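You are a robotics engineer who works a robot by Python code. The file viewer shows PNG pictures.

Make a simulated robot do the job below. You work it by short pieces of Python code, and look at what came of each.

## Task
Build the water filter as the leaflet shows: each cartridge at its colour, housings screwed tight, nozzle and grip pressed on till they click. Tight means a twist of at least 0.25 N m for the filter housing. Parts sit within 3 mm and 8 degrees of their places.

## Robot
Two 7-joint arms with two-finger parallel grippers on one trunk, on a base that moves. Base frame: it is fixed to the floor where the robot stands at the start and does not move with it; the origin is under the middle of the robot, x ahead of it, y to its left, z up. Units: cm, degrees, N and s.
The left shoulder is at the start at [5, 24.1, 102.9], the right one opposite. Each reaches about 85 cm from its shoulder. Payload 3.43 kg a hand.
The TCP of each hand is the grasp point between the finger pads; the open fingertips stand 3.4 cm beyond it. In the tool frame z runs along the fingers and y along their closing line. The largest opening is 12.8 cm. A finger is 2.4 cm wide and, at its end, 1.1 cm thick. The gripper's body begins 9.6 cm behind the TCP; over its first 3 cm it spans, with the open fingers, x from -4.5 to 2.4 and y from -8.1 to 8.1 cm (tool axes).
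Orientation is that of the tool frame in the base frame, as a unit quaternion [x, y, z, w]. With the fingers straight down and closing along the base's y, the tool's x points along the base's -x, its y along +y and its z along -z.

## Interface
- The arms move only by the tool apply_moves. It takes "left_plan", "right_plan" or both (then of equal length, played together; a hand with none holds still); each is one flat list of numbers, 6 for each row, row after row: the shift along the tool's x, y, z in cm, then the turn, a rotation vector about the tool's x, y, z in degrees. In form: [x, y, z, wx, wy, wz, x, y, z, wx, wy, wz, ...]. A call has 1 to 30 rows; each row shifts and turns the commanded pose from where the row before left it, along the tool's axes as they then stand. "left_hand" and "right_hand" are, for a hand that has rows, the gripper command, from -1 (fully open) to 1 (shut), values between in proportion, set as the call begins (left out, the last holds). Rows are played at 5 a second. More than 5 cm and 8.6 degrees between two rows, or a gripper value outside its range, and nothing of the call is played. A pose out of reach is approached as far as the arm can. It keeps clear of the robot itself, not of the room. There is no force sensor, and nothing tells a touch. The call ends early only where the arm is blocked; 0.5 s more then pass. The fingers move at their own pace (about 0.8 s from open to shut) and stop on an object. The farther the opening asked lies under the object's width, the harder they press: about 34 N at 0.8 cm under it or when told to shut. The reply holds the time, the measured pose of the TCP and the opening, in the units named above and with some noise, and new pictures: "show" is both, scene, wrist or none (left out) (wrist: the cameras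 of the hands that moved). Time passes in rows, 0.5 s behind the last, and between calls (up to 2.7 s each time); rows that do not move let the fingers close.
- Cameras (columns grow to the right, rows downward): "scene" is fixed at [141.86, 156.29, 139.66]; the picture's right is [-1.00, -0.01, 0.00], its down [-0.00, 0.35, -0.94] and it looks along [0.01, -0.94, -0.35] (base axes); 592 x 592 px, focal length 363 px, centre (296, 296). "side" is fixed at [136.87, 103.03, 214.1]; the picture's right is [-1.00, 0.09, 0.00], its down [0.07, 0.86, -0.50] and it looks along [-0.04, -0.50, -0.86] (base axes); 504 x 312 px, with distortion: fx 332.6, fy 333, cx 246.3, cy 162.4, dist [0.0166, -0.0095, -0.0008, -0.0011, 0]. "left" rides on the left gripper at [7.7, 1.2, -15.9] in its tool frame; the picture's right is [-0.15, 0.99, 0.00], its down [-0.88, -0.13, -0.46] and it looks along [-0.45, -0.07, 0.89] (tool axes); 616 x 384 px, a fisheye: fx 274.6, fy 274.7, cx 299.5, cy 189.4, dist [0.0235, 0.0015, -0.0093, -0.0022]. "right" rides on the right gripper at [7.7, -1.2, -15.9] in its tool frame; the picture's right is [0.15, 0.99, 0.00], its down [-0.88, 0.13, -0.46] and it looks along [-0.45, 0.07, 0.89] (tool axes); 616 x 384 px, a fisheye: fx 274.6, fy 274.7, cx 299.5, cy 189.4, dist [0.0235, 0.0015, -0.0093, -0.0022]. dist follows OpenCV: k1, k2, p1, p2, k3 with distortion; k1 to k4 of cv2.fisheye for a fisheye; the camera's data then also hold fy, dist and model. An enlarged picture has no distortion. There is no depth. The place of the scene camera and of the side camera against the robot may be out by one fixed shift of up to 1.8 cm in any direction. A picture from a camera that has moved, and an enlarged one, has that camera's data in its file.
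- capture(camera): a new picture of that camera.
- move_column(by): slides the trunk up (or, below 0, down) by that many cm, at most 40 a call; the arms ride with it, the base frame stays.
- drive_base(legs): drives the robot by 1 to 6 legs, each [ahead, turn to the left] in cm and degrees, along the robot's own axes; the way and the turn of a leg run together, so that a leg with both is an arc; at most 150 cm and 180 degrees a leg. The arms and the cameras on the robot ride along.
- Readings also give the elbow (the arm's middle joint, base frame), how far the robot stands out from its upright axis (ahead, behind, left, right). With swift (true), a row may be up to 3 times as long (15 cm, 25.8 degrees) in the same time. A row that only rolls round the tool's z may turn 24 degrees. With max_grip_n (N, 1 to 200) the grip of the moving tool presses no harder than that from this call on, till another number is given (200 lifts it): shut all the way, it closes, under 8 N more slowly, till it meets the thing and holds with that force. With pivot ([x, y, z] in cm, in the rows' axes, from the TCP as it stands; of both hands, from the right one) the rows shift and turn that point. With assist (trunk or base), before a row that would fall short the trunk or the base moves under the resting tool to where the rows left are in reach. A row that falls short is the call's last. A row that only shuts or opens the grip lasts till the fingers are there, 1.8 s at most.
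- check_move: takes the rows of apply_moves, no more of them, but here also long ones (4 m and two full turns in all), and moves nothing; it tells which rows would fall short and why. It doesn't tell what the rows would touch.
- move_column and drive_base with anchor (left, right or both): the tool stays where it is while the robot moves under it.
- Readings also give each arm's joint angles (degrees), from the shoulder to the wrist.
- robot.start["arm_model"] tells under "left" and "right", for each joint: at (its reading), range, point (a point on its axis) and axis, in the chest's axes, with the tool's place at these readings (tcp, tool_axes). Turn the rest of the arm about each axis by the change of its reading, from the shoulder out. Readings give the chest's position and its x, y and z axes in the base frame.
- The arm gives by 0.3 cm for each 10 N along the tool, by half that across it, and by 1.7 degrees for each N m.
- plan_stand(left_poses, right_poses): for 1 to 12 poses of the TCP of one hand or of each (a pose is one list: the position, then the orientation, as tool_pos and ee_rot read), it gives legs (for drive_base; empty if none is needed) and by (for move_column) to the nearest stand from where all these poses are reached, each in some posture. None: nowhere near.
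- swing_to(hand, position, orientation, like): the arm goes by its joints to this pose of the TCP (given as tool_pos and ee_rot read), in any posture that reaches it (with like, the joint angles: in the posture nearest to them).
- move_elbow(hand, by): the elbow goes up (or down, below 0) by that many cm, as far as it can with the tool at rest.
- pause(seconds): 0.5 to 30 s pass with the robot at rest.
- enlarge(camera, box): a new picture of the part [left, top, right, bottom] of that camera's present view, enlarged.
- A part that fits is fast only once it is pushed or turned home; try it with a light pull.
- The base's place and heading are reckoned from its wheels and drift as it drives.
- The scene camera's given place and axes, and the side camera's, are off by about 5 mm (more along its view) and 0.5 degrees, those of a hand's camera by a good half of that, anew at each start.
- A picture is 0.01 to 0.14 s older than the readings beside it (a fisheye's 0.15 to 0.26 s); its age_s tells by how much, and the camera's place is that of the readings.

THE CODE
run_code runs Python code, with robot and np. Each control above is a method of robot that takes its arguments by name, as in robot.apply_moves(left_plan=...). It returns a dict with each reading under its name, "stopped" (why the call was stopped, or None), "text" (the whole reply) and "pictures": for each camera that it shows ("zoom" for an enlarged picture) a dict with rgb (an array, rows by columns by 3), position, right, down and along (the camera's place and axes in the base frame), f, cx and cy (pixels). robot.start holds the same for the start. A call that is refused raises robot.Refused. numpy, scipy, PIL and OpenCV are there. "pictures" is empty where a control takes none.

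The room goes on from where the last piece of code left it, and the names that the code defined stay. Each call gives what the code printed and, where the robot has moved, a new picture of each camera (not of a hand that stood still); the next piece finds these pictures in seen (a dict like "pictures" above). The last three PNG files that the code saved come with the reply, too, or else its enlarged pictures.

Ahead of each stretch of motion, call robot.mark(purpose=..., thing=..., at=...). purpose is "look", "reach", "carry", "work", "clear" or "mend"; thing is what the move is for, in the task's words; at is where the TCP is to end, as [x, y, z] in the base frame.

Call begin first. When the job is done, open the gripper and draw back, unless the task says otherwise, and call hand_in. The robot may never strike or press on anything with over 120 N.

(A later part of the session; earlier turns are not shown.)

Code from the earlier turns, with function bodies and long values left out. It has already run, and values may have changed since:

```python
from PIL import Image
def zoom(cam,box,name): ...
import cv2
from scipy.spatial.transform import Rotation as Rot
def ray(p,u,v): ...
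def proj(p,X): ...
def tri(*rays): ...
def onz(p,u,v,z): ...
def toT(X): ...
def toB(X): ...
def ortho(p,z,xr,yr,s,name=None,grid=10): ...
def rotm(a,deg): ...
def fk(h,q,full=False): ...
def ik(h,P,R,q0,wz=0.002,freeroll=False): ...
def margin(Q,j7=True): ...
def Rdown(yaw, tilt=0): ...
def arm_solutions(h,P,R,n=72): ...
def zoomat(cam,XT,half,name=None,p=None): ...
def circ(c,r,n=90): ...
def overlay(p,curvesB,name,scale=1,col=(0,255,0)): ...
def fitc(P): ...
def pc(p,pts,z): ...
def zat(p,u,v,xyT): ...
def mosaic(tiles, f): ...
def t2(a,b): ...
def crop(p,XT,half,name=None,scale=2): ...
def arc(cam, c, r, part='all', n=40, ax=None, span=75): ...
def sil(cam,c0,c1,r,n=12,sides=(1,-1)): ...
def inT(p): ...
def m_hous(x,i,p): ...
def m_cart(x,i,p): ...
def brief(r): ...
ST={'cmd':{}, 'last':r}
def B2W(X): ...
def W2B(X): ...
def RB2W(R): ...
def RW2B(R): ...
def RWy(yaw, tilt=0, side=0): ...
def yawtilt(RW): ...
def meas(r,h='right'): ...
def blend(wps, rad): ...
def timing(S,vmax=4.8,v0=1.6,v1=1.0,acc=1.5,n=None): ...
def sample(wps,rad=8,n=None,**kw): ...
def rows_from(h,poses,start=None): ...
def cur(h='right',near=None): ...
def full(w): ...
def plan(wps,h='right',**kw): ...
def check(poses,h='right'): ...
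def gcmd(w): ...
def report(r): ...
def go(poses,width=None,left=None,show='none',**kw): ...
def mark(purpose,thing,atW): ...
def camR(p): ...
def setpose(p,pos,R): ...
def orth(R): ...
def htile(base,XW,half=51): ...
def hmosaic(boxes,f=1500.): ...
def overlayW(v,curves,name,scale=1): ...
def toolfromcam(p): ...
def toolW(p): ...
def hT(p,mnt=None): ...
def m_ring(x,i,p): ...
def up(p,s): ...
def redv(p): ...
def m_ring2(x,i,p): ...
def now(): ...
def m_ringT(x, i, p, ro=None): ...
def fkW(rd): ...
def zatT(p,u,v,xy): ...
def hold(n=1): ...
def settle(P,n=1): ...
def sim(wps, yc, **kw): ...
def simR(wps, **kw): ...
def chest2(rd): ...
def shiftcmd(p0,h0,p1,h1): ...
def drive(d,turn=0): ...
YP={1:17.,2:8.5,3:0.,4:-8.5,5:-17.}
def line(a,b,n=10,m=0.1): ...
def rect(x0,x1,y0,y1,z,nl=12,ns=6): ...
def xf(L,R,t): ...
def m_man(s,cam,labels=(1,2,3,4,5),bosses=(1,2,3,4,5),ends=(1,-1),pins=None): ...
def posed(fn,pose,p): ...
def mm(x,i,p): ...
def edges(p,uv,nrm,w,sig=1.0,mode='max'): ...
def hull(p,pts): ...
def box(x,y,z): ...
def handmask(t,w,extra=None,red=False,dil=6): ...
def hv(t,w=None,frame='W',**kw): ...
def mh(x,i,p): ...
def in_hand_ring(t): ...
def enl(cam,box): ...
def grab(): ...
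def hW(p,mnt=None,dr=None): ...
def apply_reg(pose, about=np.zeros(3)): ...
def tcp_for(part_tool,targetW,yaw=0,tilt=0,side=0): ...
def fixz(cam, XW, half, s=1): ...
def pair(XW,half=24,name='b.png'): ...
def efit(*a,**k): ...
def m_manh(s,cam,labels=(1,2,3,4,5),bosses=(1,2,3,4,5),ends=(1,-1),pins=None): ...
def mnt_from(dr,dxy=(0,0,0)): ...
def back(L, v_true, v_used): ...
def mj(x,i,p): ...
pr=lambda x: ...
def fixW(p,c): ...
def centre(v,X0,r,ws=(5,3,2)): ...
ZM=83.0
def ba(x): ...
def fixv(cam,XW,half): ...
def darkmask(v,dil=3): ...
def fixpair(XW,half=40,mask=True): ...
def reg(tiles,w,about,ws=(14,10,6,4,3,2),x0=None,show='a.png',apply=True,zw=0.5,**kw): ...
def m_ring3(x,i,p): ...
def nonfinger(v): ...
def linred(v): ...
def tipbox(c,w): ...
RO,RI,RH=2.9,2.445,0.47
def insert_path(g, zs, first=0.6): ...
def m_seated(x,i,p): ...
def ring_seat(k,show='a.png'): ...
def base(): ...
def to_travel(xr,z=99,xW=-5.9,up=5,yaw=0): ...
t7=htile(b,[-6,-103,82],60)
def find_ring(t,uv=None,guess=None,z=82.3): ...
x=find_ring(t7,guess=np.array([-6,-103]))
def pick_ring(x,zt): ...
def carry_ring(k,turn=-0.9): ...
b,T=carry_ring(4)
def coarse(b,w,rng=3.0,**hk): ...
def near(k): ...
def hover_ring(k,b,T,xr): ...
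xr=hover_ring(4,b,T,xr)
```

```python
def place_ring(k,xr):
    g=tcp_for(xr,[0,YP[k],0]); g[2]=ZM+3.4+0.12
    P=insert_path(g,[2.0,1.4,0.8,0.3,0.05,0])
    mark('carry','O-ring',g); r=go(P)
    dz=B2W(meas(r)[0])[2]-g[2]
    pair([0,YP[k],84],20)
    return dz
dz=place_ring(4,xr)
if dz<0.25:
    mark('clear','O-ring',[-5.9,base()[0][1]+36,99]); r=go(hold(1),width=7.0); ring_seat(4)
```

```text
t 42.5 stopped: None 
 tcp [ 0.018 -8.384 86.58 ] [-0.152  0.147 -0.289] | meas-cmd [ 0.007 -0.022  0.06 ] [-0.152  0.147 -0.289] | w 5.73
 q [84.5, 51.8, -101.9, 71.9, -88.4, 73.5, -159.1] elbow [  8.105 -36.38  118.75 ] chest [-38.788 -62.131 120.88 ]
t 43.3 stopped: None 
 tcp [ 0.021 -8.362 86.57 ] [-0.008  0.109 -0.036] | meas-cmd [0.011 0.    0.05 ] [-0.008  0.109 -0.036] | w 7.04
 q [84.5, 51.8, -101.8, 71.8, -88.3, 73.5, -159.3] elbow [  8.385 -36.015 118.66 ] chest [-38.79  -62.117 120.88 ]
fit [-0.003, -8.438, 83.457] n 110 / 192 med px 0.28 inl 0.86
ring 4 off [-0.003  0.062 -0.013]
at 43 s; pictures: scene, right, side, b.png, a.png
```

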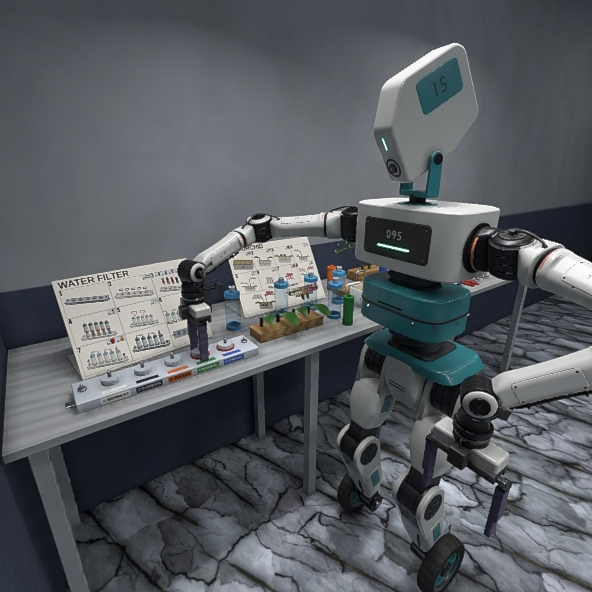

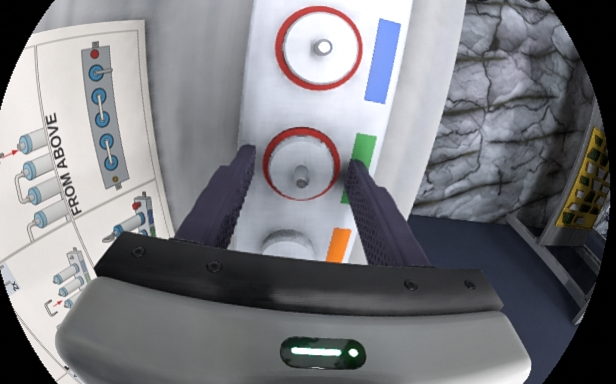

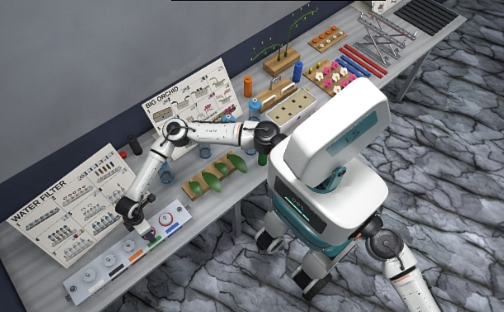

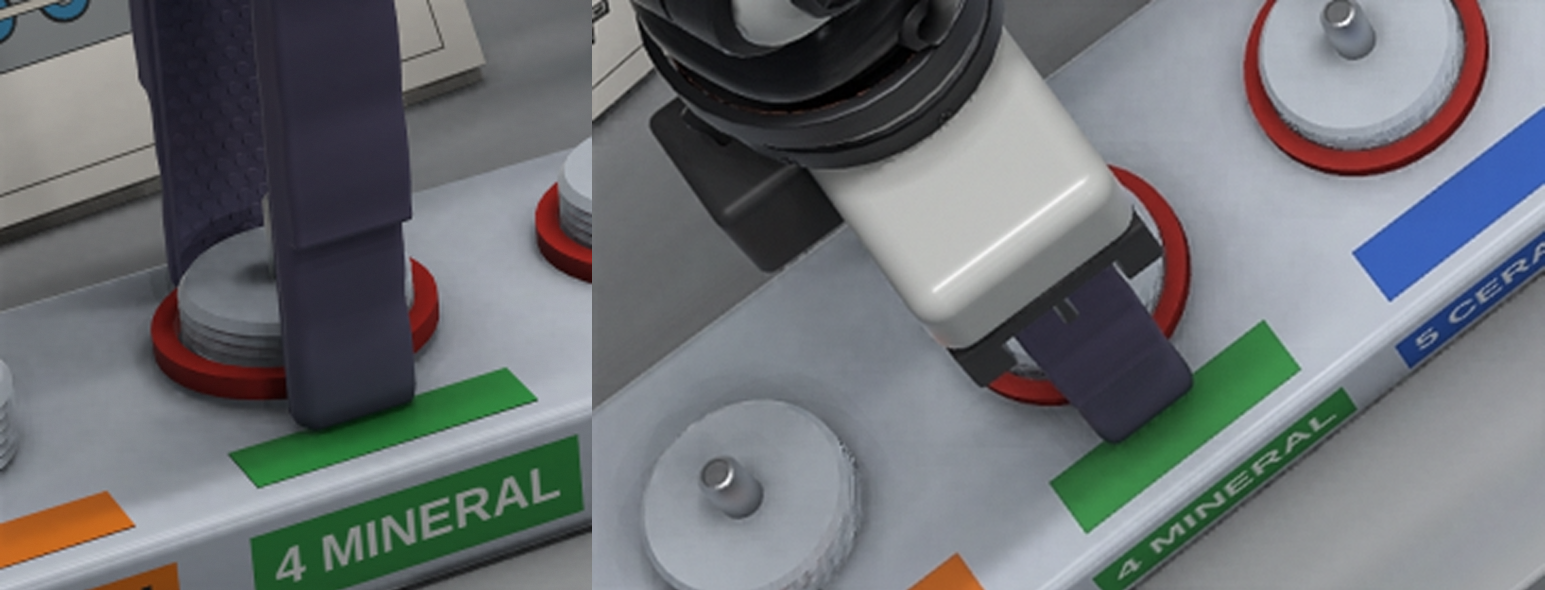

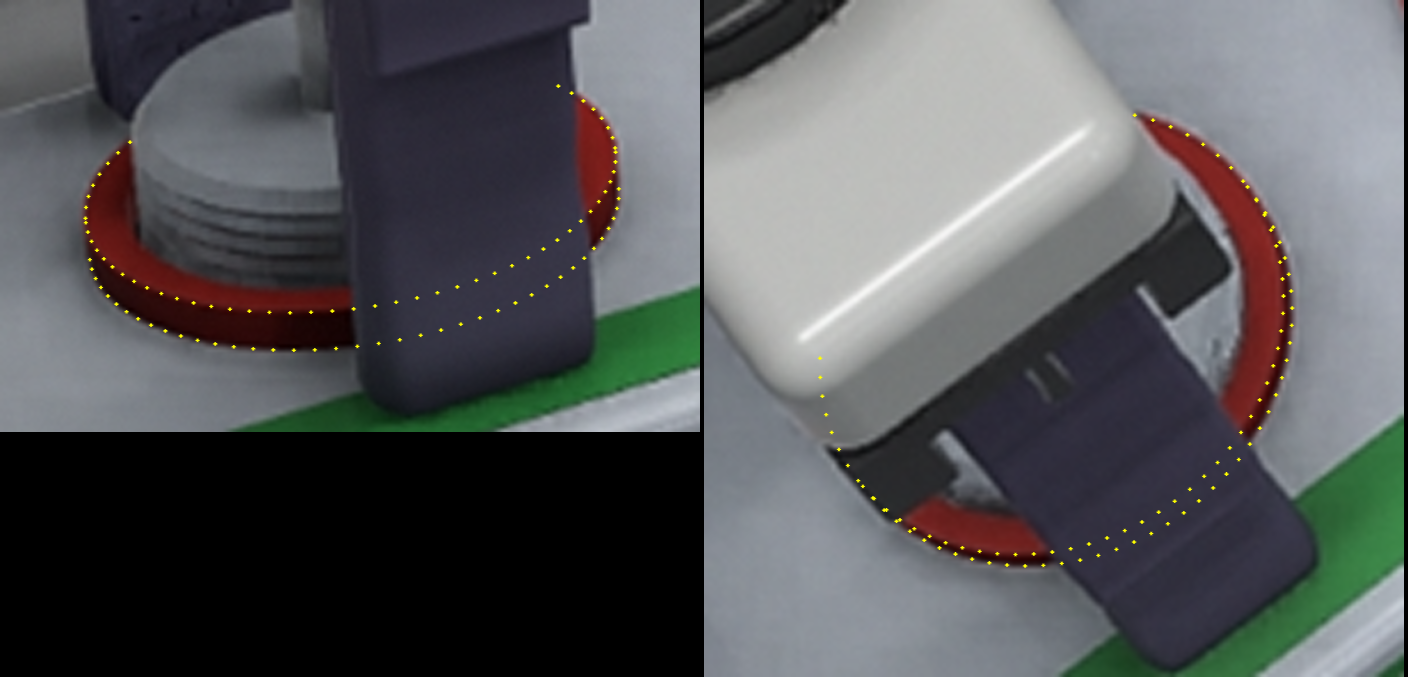

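```python
def steer(d,xwant=-39.0):
    (bx,by),h=base()
    hw=np.clip(np.degrees((bx-xwant)/max(abs(d),40))*np.sign(d)*0.5,-0.8,0.8)
    return float(np.clip(hw-h-0.5*abs(d)/75,-2.5,2.5))
def fetch_ring(y):
    P=to_travel(36); mark('clear','O-ring',P[-1]); r=go(P)
    mark('reach','O-ring',[-5.8,y,85.1])
    d=(y+0.8-cur()[1])/1.02; r=drive(d,steer(d)); print(base())
    b,t,R=now(); t7=htile(b,[-6,y,82],60)
    x=find_ring(t7,guess=np.array([-6,y]))
    assert np.linalg.norm(x[:2]-[-5.8,y])<2.5
    xr=pick_ring(x,(x[2]+82.4)/2)
    assert abs(xr[0])<0.5 and abs(xr[1])<0.45 and 2.45<xr[2]<3.0
    r=go(hold(1),width=0,max_grip_n=20)
    t8=enl('right',[248,112,352,216]); xr=in_hand_ring(t8); Image.fromarray(t8['rgb']).save('a.png')
    return xr
xr=fetch_ring(-96.8)
```

```text
t 45.5 stopped: None 
 tcp [ -5.962 -25.936  99.26 ] [-0.261  0.074 -0.144] | meas-cmd [-0.062  0.181  0.26 ] [-0.261  0.074 -0.144] | w 7.06
 q [99.6, 76.8, -97.0, 124.3, -87.1, 90.7, -132.0] elbow [ 14.57 -47.67 122.36] chest [-38.786 -62.095 120.88 ]
moved 69.70470428887852 heading 36.68539849352322 -> 36.456212758795445
t 49.4 stopped: None 
 tcp [ -5.581 -95.902  99.12 ] [-0.37   0.074 -0.144] | meas-cmd [0.049 0.051 0.12 ] [-0.141  0.074 -0.144] | w 7.06
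 q [99.6, 76.8, -97.0, 124.3, -87.0, 90.7, -132.0] elbow [  14.902 -117.55   122.3  ] chest [ -38.66 -131.8   121.02]
(array([ -38.66, -131.8 ]), np.float64(0.19487913186431172))
now [ -5.603 -95.977  99.127] [-0.478  0.078 -0.153] | -cmd [ 0.027 -0.024  0.127] [-0.249  0.078 -0.153]
fit [-5.983, -97.158, 82.177] n 160 / 160 med px 0.18 inl 0.99
t 51.1 stopped: None 
 tcp [ -5.872 -97.128  85.29 ] [-0.37   0.074 -0.144] | meas-cmd [0.111 0.031 0.201] [-0.37   0.074 -0.144] | w 7.06
 q [81.6, 74.1, -105.6, 121.8, -105.2, 71.3, -128.9] elbow [  14.404 -116.589  118.99 ] chest [ -38.826 -131.926  120.93 ]
now [ -5.864 -97.158  85.316] [-0.495  0.142 -0.141] | -cmd [0.119 0.    0.227] [-0.495  0.142 -0.141]
fit [0.154, 0.05, 3.062] n 158 / 160 med px 0.28 inl 0.94
Traceback (most recent call last):
  File "code52", line 18, in <module>
    xr=fetch_ring(-96.8)
  File "code52", line 14, in fetch_ring
    assert abs(xr[0])<0.5 and abs(xr[1])<0.45 and 2.45<xr[2]<3.0
           ^^^^^^^^^^^^^^^^^^^^^^^^^^^^^^^^^^^^^^^^^^^^^^^^^^^^^
AssertionError
at 51 s; pictures: scene, right, left, side, 207_zoom.png, 210_zoom.png
```

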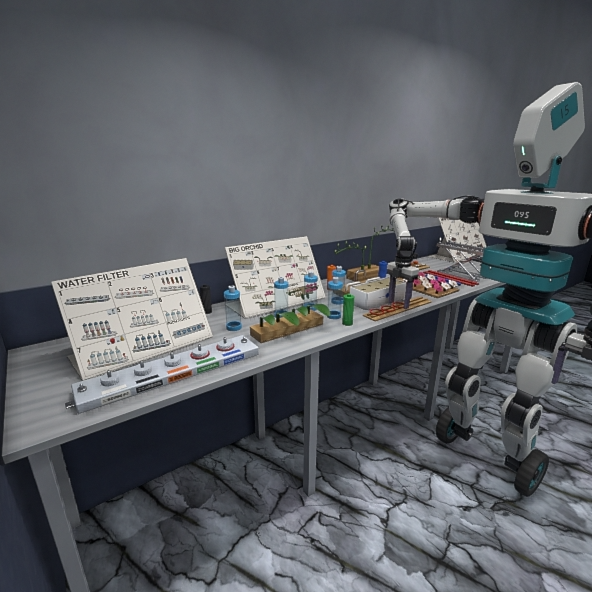

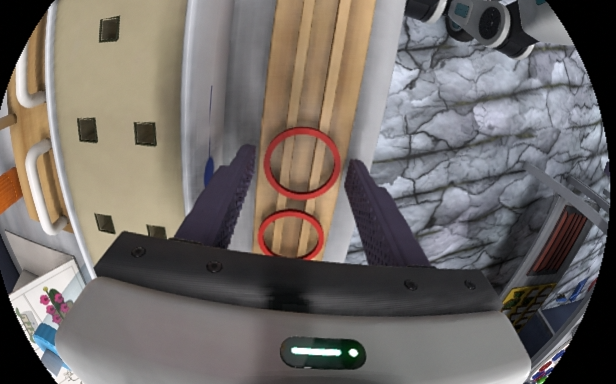

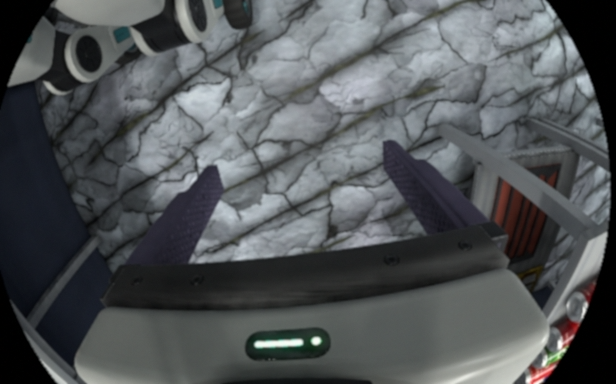

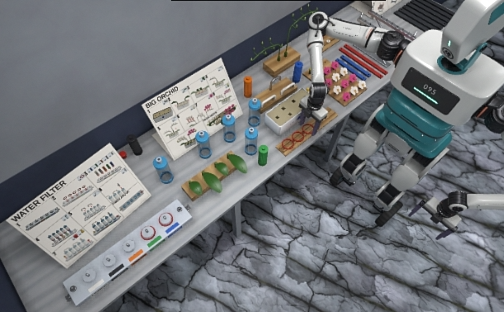

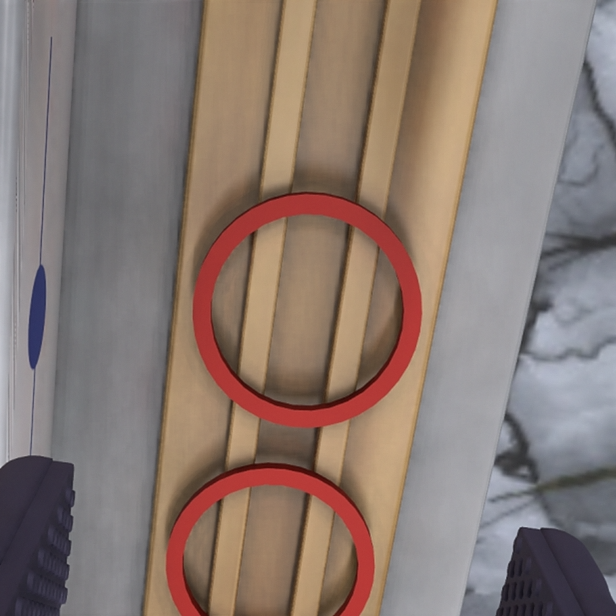

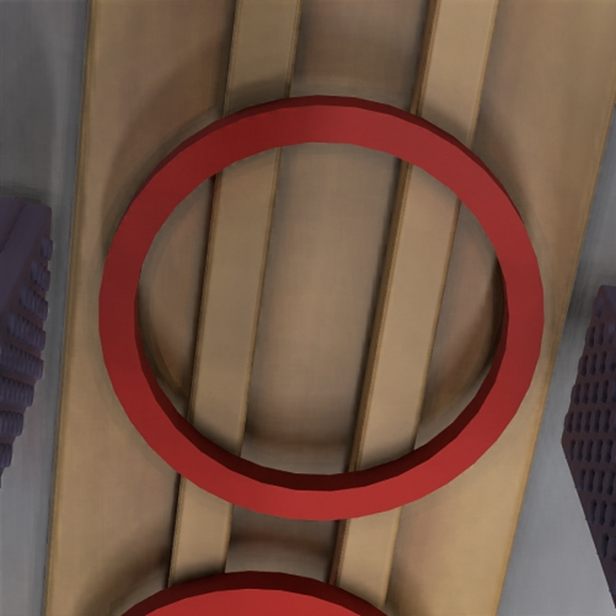

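```python
def close_with(dz=0,n=3,width=0,**kw):
    c=cur(); c[2]+=dz
    return go(np.array([c]*n) if abs(dz)>0.05 else hold(1),width=width,**kw)
r=close_with(-0.25,max_grip_n=20)
t8=enl('right',[248,112,352,216]); xr=in_hand_ring(t8)
assert 5.5<r['right_gripper_width']<5.9
def carry_ring(k):
    P=to_travel(50,z=99,xW=cur()[0],up=6)
    mark('carry','O-ring',[0,YP[k],86.5]); r=go(P)
    d=(YP[k]-4-cur()[1])/1.028; r=drive(d,steer(d)); print(base())
    b,t,R=now()
    return b,[htile(b,[-2,YP[k]+dy,ZM+1],51) for dy in (-8,4)]
b,T=carry_ring(3)
xr=hover_ring(3,b,T,xr)
```

```text
t 52.2 stopped: None 
 tcp [ -5.979 -97.037  84.95 ] [-0.37   0.074 -0.144] | meas-cmd [0.004 0.122 0.111] [-0.37   0.074 -0.144] | w 5.76
 q [81.3, 73.9, -105.7, 121.7, -105.5, 71.1, -128.7] elbow [  14.716 -116.434  118.81 ] chest [ -38.826 -131.926  120.93 ]
fit [0.235, 0.019, 2.564] n 115 / 160 med px 0.61 inl 0.66
t 54.2 stopped: None 
 tcp [ -5.892 -82.057  99.3  ] [-0.37   0.074 -0.144] | meas-cmd [ 0.091 -0.131  0.3  ] [-0.37   0.074 -0.144] | w 5.72
 q [97.8, 55.7, -97.3, 91.2, -85.8, 89.1, -144.3] elbow [   9.719 -107.659  123.1  ] chest [ -38.606 -131.827  120.8  ]
moved 78.76244346133504 heading 36.4528084225127 -> 35.99325296198045
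t 58.4 stopped: None 
 tcp [-4.891 -3.494 99.06 ] [-0.877  0.109 -0.035] | meas-cmd [ 0.13  -0.065  0.06 ] [-0.417  0.109 -0.035] | w 5.72
 q [97.7, 55.7, -97.3, 91.2, -85.8, 89.0, -144.2] elbow [ 10.572 -29.297 123.01 ] chest [-38.042 -53.067 120.82 ]
(array([-38.042, -53.067]), np.float64(-0.2680806649506735))
now [-4.816 -3.618 99.208] [-0.903  0.231 -0.11 ] | -cmd [ 0.205 -0.19   0.208] [-0.443  0.231 -0.11 ]
coarse -0.3 0.1 2721
fit [-0.344, 0.13, 83.073, 0.305, 0.118, 0.393] n 170 / 540 med px 0.16 inl 0.96
seen at [-0.344  0.13  83.073] rot [0.305 0.118 0.393]
DR [-1.063 -1.466  0.116] -0.041697636134329204
t 60.5 stopped: None 
 tcp [ 0.297  0.002 88.956] [-0.4    0.22  -0.434] | meas-cmd [ 0.279 -0.232  0.156] [-0.4    0.22  -0.434] | w 5.72
 q [86.1, 52.0, -99.3, 75.2, -89.5, 77.4, -156.9] elbow [  9.733 -27.872 118.976] chest [-38.064 -52.873 120.746]
now [ 0.315  0.052 88.977] [-0.427  0.198 -0.335] | -cmd [ 0.296 -0.182  0.177] [-0.427  0.198 -0.335]
fit [-0.043, 0.094, 82.909, 0.016, -0.016, 0.022] n 187 / 810 med px 0.24 inl 0.92
seen at [-0.043  0.094 82.909] rot [ 0.016 -0.016  0.022]
DR [-1.02  -1.56   0.207] -0.06366039008074924
fit [0.18, 0.022, 2.767] n 125 / 160 med px 0.67 inl 0.68
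ring bottom - seat [ 0.04  -0.039  2.654]
at 61 s; pictures: scene, right, left, side, a.png, b.png
```

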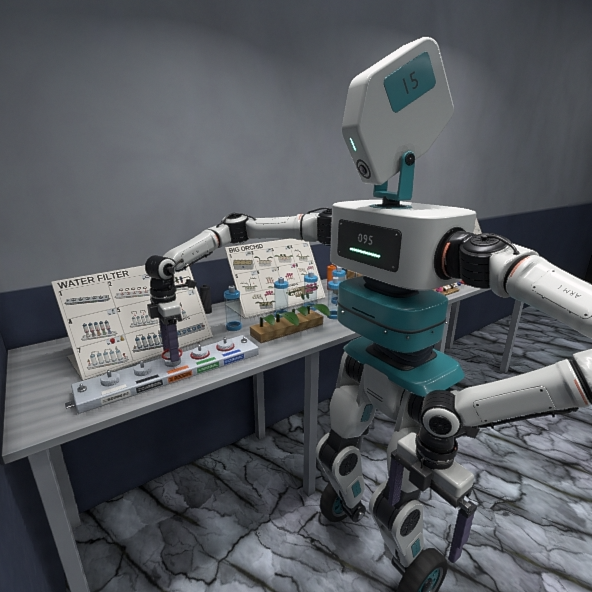

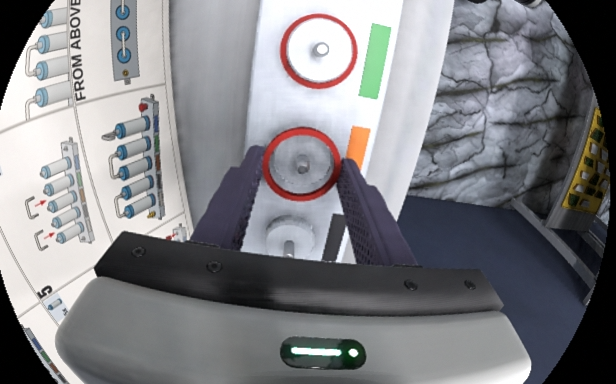

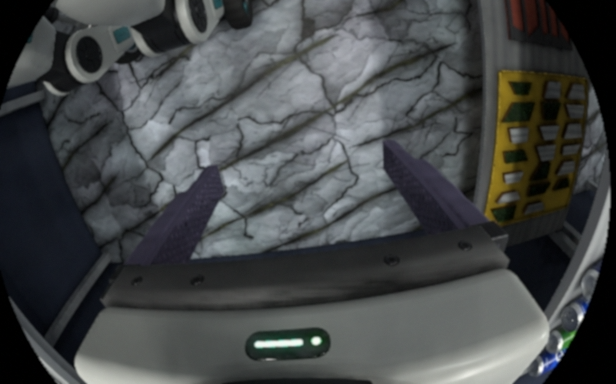

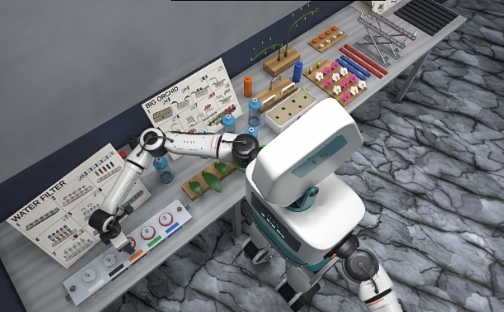

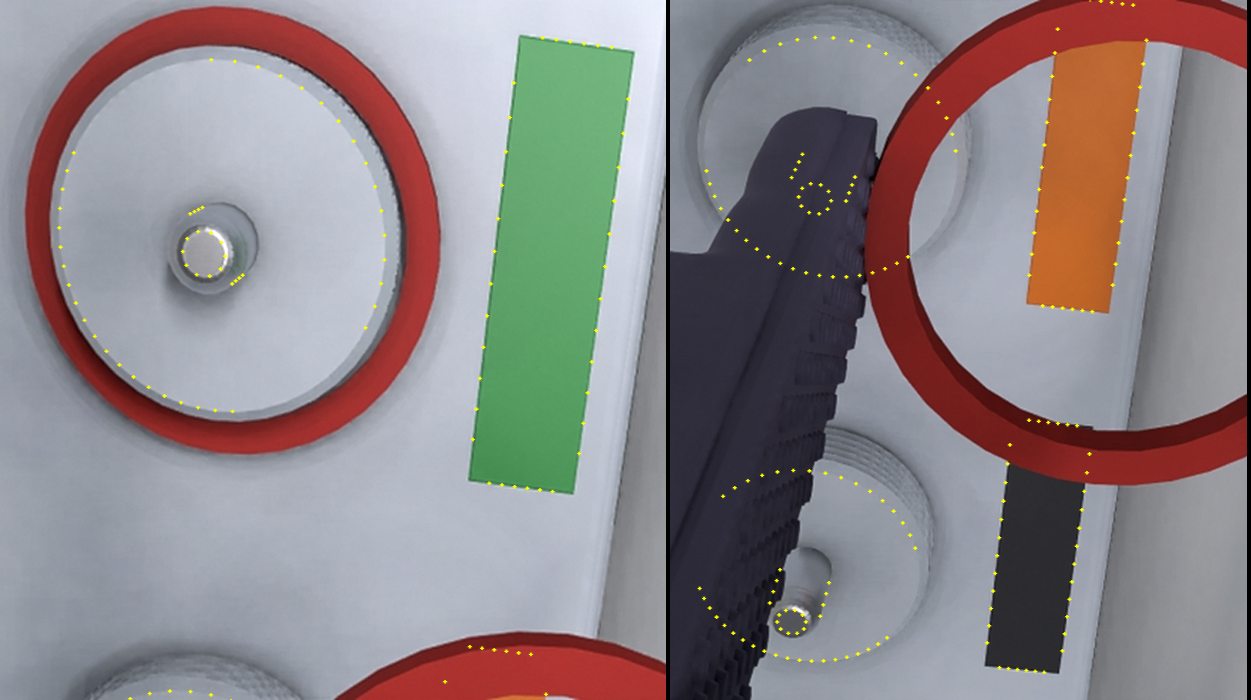

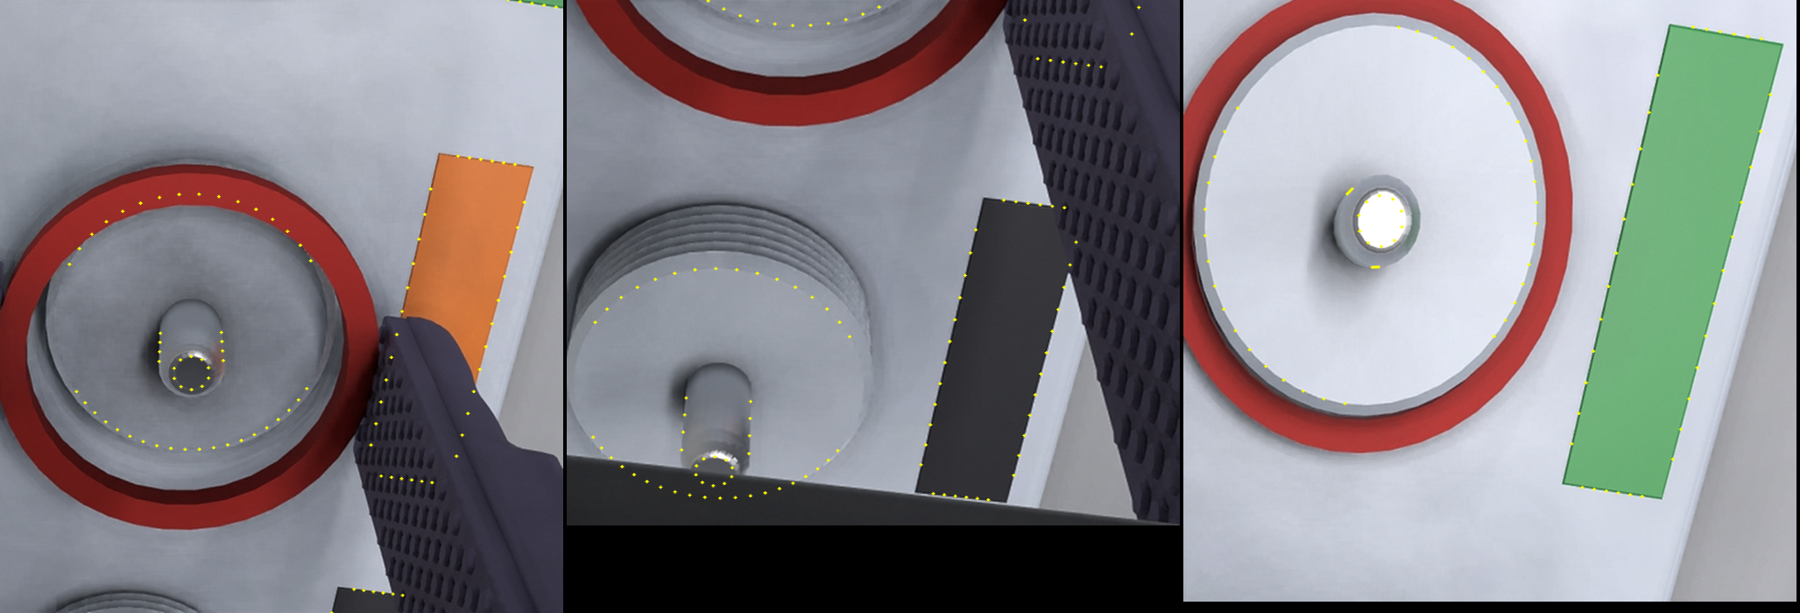

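```python
b=grab(); t8=enl('right',[248,112,352,216])
xx=efit([redv(hv(t8,5.8,'T'))],m_ringT,[*xr,0,0],ws=(8,5,3,2),thr=10)
def resync(b=None,gain=0.8):
    # bring the booked command orientation to the measured one
    b=b or grab(); _,Rc=toolfromcam(b); Rm=meas(ST['last'])[1]; p,R=ST['cmd']['right']
    e=(Rot.from_matrix(R.T@Rc).as_rotvec()+Rot.from_matrix(R.T@Rm).as_rotvec())/2
    ST['cmd']['right']=(p,R@Rot.from_rotvec(e*gain).as_matrix())
resync(b); print(cur())
assert np.hypot(*xx[3:5])<0.06
dz=place_ring(3,xx[:3])
if dz<0.4:
    mark('clear','O-ring',[-5.9,base()[0][1]+36,99]); r=go(hold(1),width=7.0); ring_seat(3)
```

```text
fit [0.203, 0.021, 2.675, 0.006, 0.052] n 154 / 160 med px 0.19 inl 0.98
[ 0.062  0.141 88.891 -0.353  0.167 -0.308]
t 62.0 stopped: None 
 tcp [ 0.179 -0.108 86.707] [ 0.049 -0.218  0.072] | meas-cmd [ 0.158 -0.312  0.187] [ 0.049 -0.218  0.072] | w 5.72
 q [83.4, 50.7, -99.5, 72.8, -89.5, 75.1, -158.4] elbow [  8.798 -27.611 118.137] chest [-38.04  -52.952 120.837]
t 62.8 stopped: None 
 tcp [ 0.171 -0.102 86.697] [ 0.158 -0.217  0.072] | meas-cmd [ 0.15  -0.306  0.177] [ 0.158 -0.217  0.072] | w 7.05
 q [83.4, 50.7, -99.5, 72.8, -89.5, 75.1, -158.4] elbow [  8.798 -27.611 118.137] chest [-38.04  -52.952 120.837]
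fit [0.043, -0.075, 83.449] n 113 / 192 med px 0.20 inl 0.90
ring 3 off [ 0.043 -0.075 -0.021]
at 63 s; pictures: scene, right, side, b.png, a.png
```

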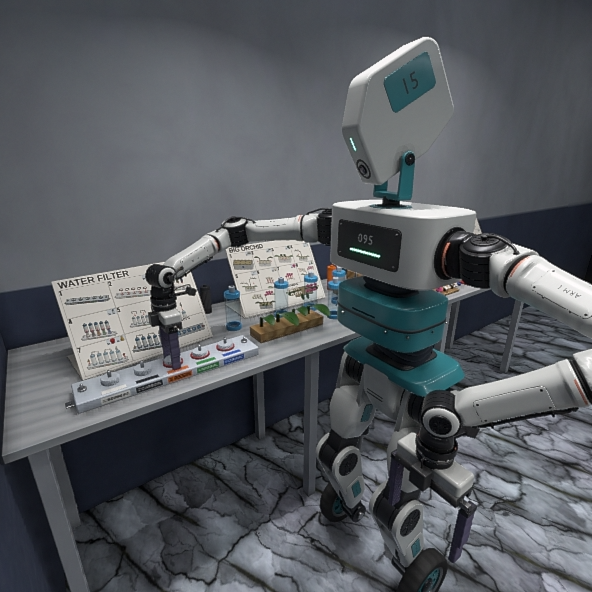

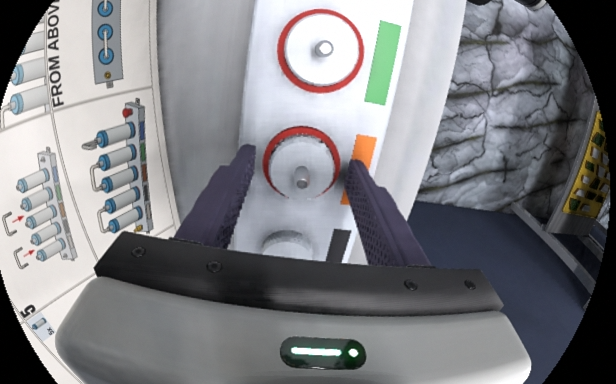

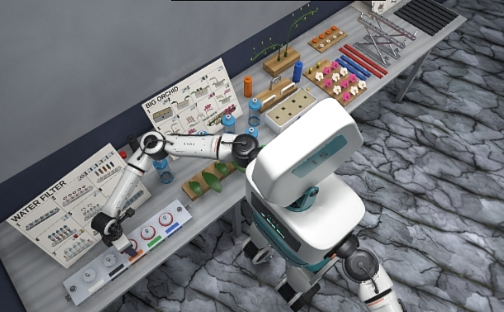

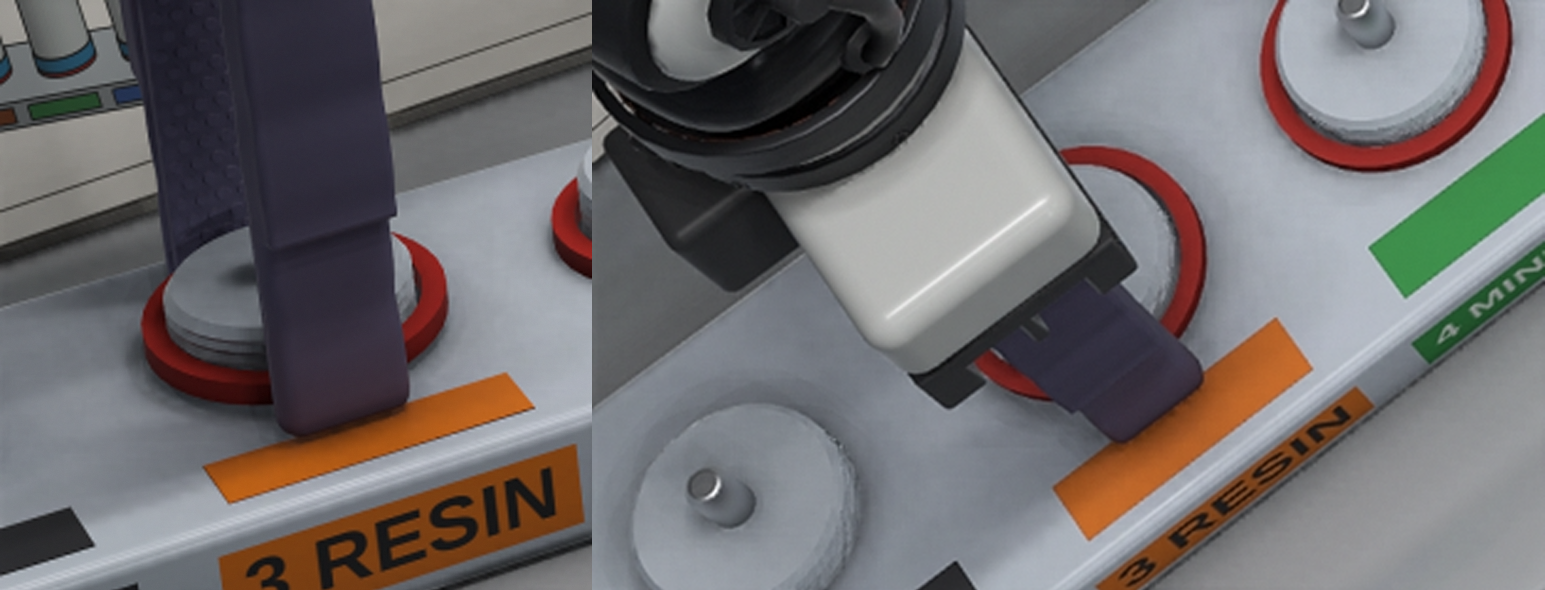

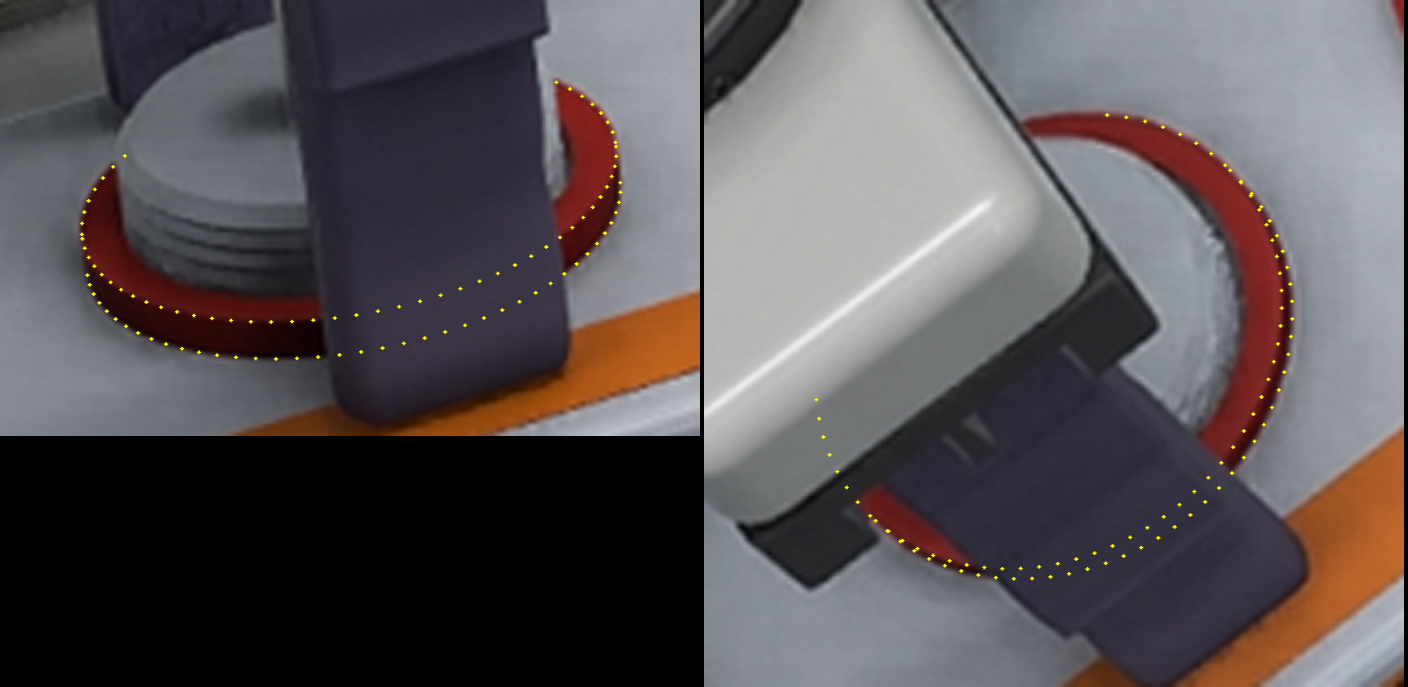

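```python
def fullsync():
    b=grab(); resync(b); pc_,_=toolfromcam(b); pm=meas(ST['last'])[0]
    ST['cmd']['right']=((pc_+pm)/2,ST['cmd']['right'][1])
_drive=drive
def drive(d,turn=0):
    r=_drive(d,turn); fullsync(); return r
def fetch_ring(y):
    P=to_travel(36); mark('clear','O-ring',P[-1]); r=go(P)
    mark('reach','O-ring',[-5.8,y,85.1])
    d=(y+0.8-cur()[1])/1.02; r=drive(d,steer(d)); print(base())
    b,t,R=now(); t7=htile(b,[-6,y,82],60)
    x=find_ring(t7,guess=np.array([-6,y]))
    assert np.linalg.norm(x[:2]-[-5.8,y])<2.5
    xr=pick_ring(x,x[2]-0.1)
    assert abs(xr[0])<0.5 and abs(xr[1])<0.45 and 2.4<xr[2]<3.1
    r=go(hold(1),width=0,max_grip_n=20)
    t8=enl('right',[248,112,352,216]); xr=in_hand_ring(t8); Image.fromarray(t8['rgb']).save('a.png')
    xx=efit([redv(hv(t8,5.8,'T'))],m_ringT,[*xr,0,0],ws=(8,5,3,2),thr=10)
    return xx[:3]
xr=fetch_ring(-89.8)
```

```text
t 64.8 stopped: None 
 tcp [ -5.655 -17.384  99.227] [ 0.049  0.109 -0.036] | meas-cmd [ 0.245 -0.432  0.227] [ 0.049  0.109 -0.036] | w 7.05
 q [97.9, 74.7, -94.8, 124.2, -86.7, 91.1, -131.3] elbow [ 15.343 -38.645 121.967] chest [-38.04  -52.952 120.837]
moved 71.966270571706 heading 35.99325296198045 -> 35.874037939575004
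t 68.7 stopped: None 
 tcp [ -6.093 -89.212  99.137] [-0.096 -0.109  0.036] | meas-cmd [ 0.272 -0.229  0.137] [ 0.023 -0.109  0.036] | w 7.05
 q [97.9, 74.6, -94.8, 123.9, -86.6, 91.1, -131.5] elbow [  15.053 -110.509  121.577] chest [ -38.581 -124.916  120.997]
(array([ -38.581, -124.916]), np.float64(-0.8018985818140228))
now [ -5.924 -89.278  99.034] [-0.092 -0.197  0.154] | -cmd [ 0.085 -0.033 -0.052] [ 0.007 -0.075  0.078]
fit [-5.29, -89.921, 82.225] n 160 / 160 med px 0.16 inl 0.97
t 70.4 stopped: None 
 tcp [ -5.427 -89.908  85.117] [-0.096 -0.109  0.036] | meas-cmd [-0.137  0.013  0.192] [-0.096 -0.109  0.036] | w 7.05
 q [79.9, 72.9, -103.3, 119.9, -104.4, 71.8, -131.1] elbow [  14.942 -110.239  118.327] chest [ -38.629 -124.881  120.837]
now [ -5.27  -90.009  85.049] [-0.106 -0.165  0.178] | -cmd [ 0.02  -0.088  0.124] [-0.106 -0.165  0.178]
fit [0.125, 0.036, 3.062] n 159 / 160 med px 0.36 inl 0.87
t 71.6 stopped: None 
 tcp [ -5.427 -89.908  85.127] [-0.096 -0.109  0.036] | meas-cmd [-0.137  0.013  0.202] [-0.096 -0.109  0.036] | w 5.75
 q [79.9, 72.9, -103.3, 119.9, -104.4, 71.8, -131.1] elbow [  14.942 -110.239  118.327] chest [ -38.629 -124.881  120.837]
fit [0.167, 0.004, 2.71] n 152 / 160 med px 0.31 inl 0.91
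fit [0.169, 0.006, 2.706, 0.001, 0.005] n 154 / 160 med px 0.27 inl 0.89
at 72 s; pictures: scene, right, left, side, a.png
```

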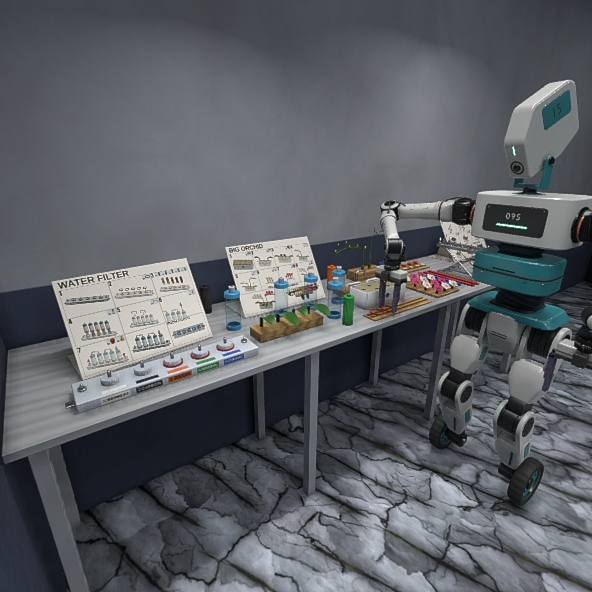

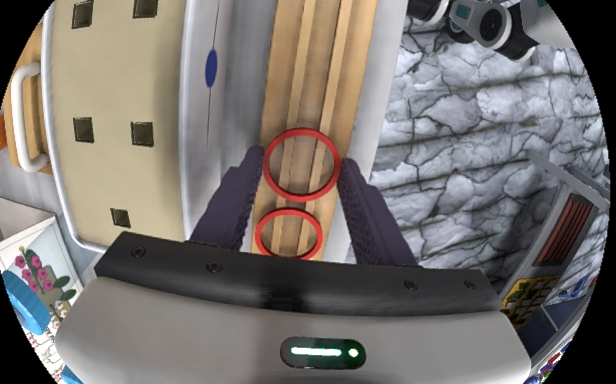

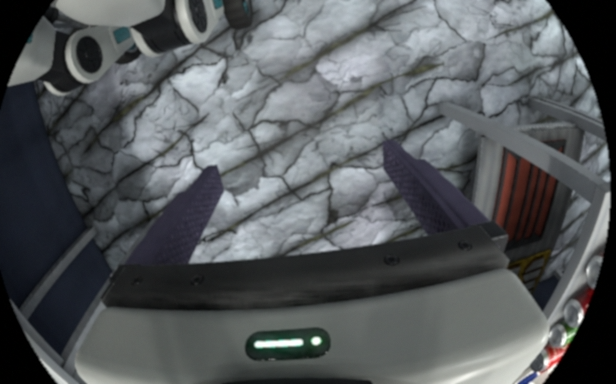

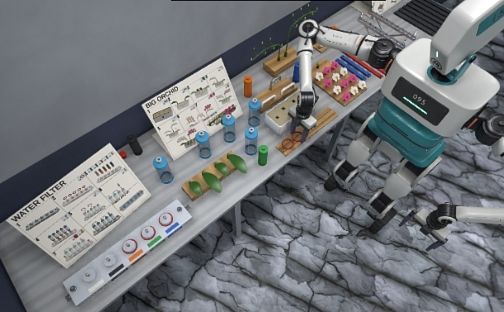

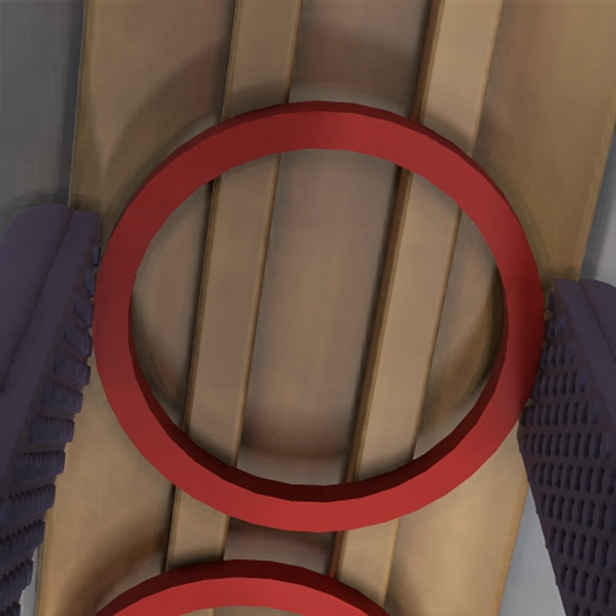

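```python
b,T=carry_ring(2)
xr=hover_ring(2,b,T,xr)
```

```text
t 73.7 stopped: None 
 tcp [ -5.287 -74.701  98.957] [ 0.049 -0.109  0.036] | meas-cmd [ 0.004  0.179 -0.043] [ 0.049 -0.109  0.036] | w 5.74
 q [94.8, 53.8, -94.1, 88.3, -87.0, 89.9, -146.4] elbow [   9.565 -101.035  122.627] chest [ -38.609 -124.92   121.017]
moved 79.12716410942578 heading 35.874037939575004 -> 36.370271127279324
t 77.7 stopped: None 
 tcp [-5.105  4.6   98.947] [ 0.303 -0.181  0.181] | meas-cmd [-0.016  0.069 -0.053] [-0.193 -0.181  0.181] | w 5.74
 q [94.8, 53.9, -94.1, 88.4, -87.0, 89.9, -146.3] elbow [ 10.442 -21.554 122.277] chest [-37.973 -45.796 121.067]
(array([-37.973, -45.796]), np.float64(-0.3056653941097031))
now [-5.1    4.584 99.029] [ 0.366 -0.239  0.183] | -cmd [ 0.002 -0.008  0.041] [-0.001 -0.071  0.037]
coarse -0.2 1.1 2129
fit [-0.161, 1.031, 83.22, -0.005, 0.005, 0.336] n 159 / 540 med px 0.15 inl 0.90
seen at [-0.211  9.531 83.219] rot [-0.005  0.005  0.336]
DR [-0.874 -2.586 -0.012] -0.3997988232127239
t 79.7 stopped: None 
 tcp [-0.013  8.549 88.828] [ 0.184 -0.037 -0.109] | meas-cmd [-0.018 -0.12   0.028] [ 0.184 -0.037 -0.109] | w 5.74
 q [83.7, 47.3, -95.7, 66.7, -89.9, 78.9, -161.2] elbow [  7.785 -19.846 118.288] chest [-38.168 -46.83  120.918]
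now [ 0.116  8.483 88.903] [ 0.151  0.036 -0.029] | -cmd [ 0.11  -0.186  0.103] [ 0.151  0.036 -0.029]
fit [0.002, -0.175, 83.106, -1.502, 0.547, 0.578] n 92 / 810 med px 0.22 inl 0.87
seen at [-0.085  8.322 82.884] rot [-1.502  0.547  0.578]
DR [-0.899 -2.399  0.104] -0.9774465784530968
fit [0.16, 0.004, 2.72] n 158 / 160 med px 0.22 inl 0.99
ring bottom - seat [0.088 0.187 2.726]
at 80 s; pictures: scene, right, left, side, a.png, b.png
```

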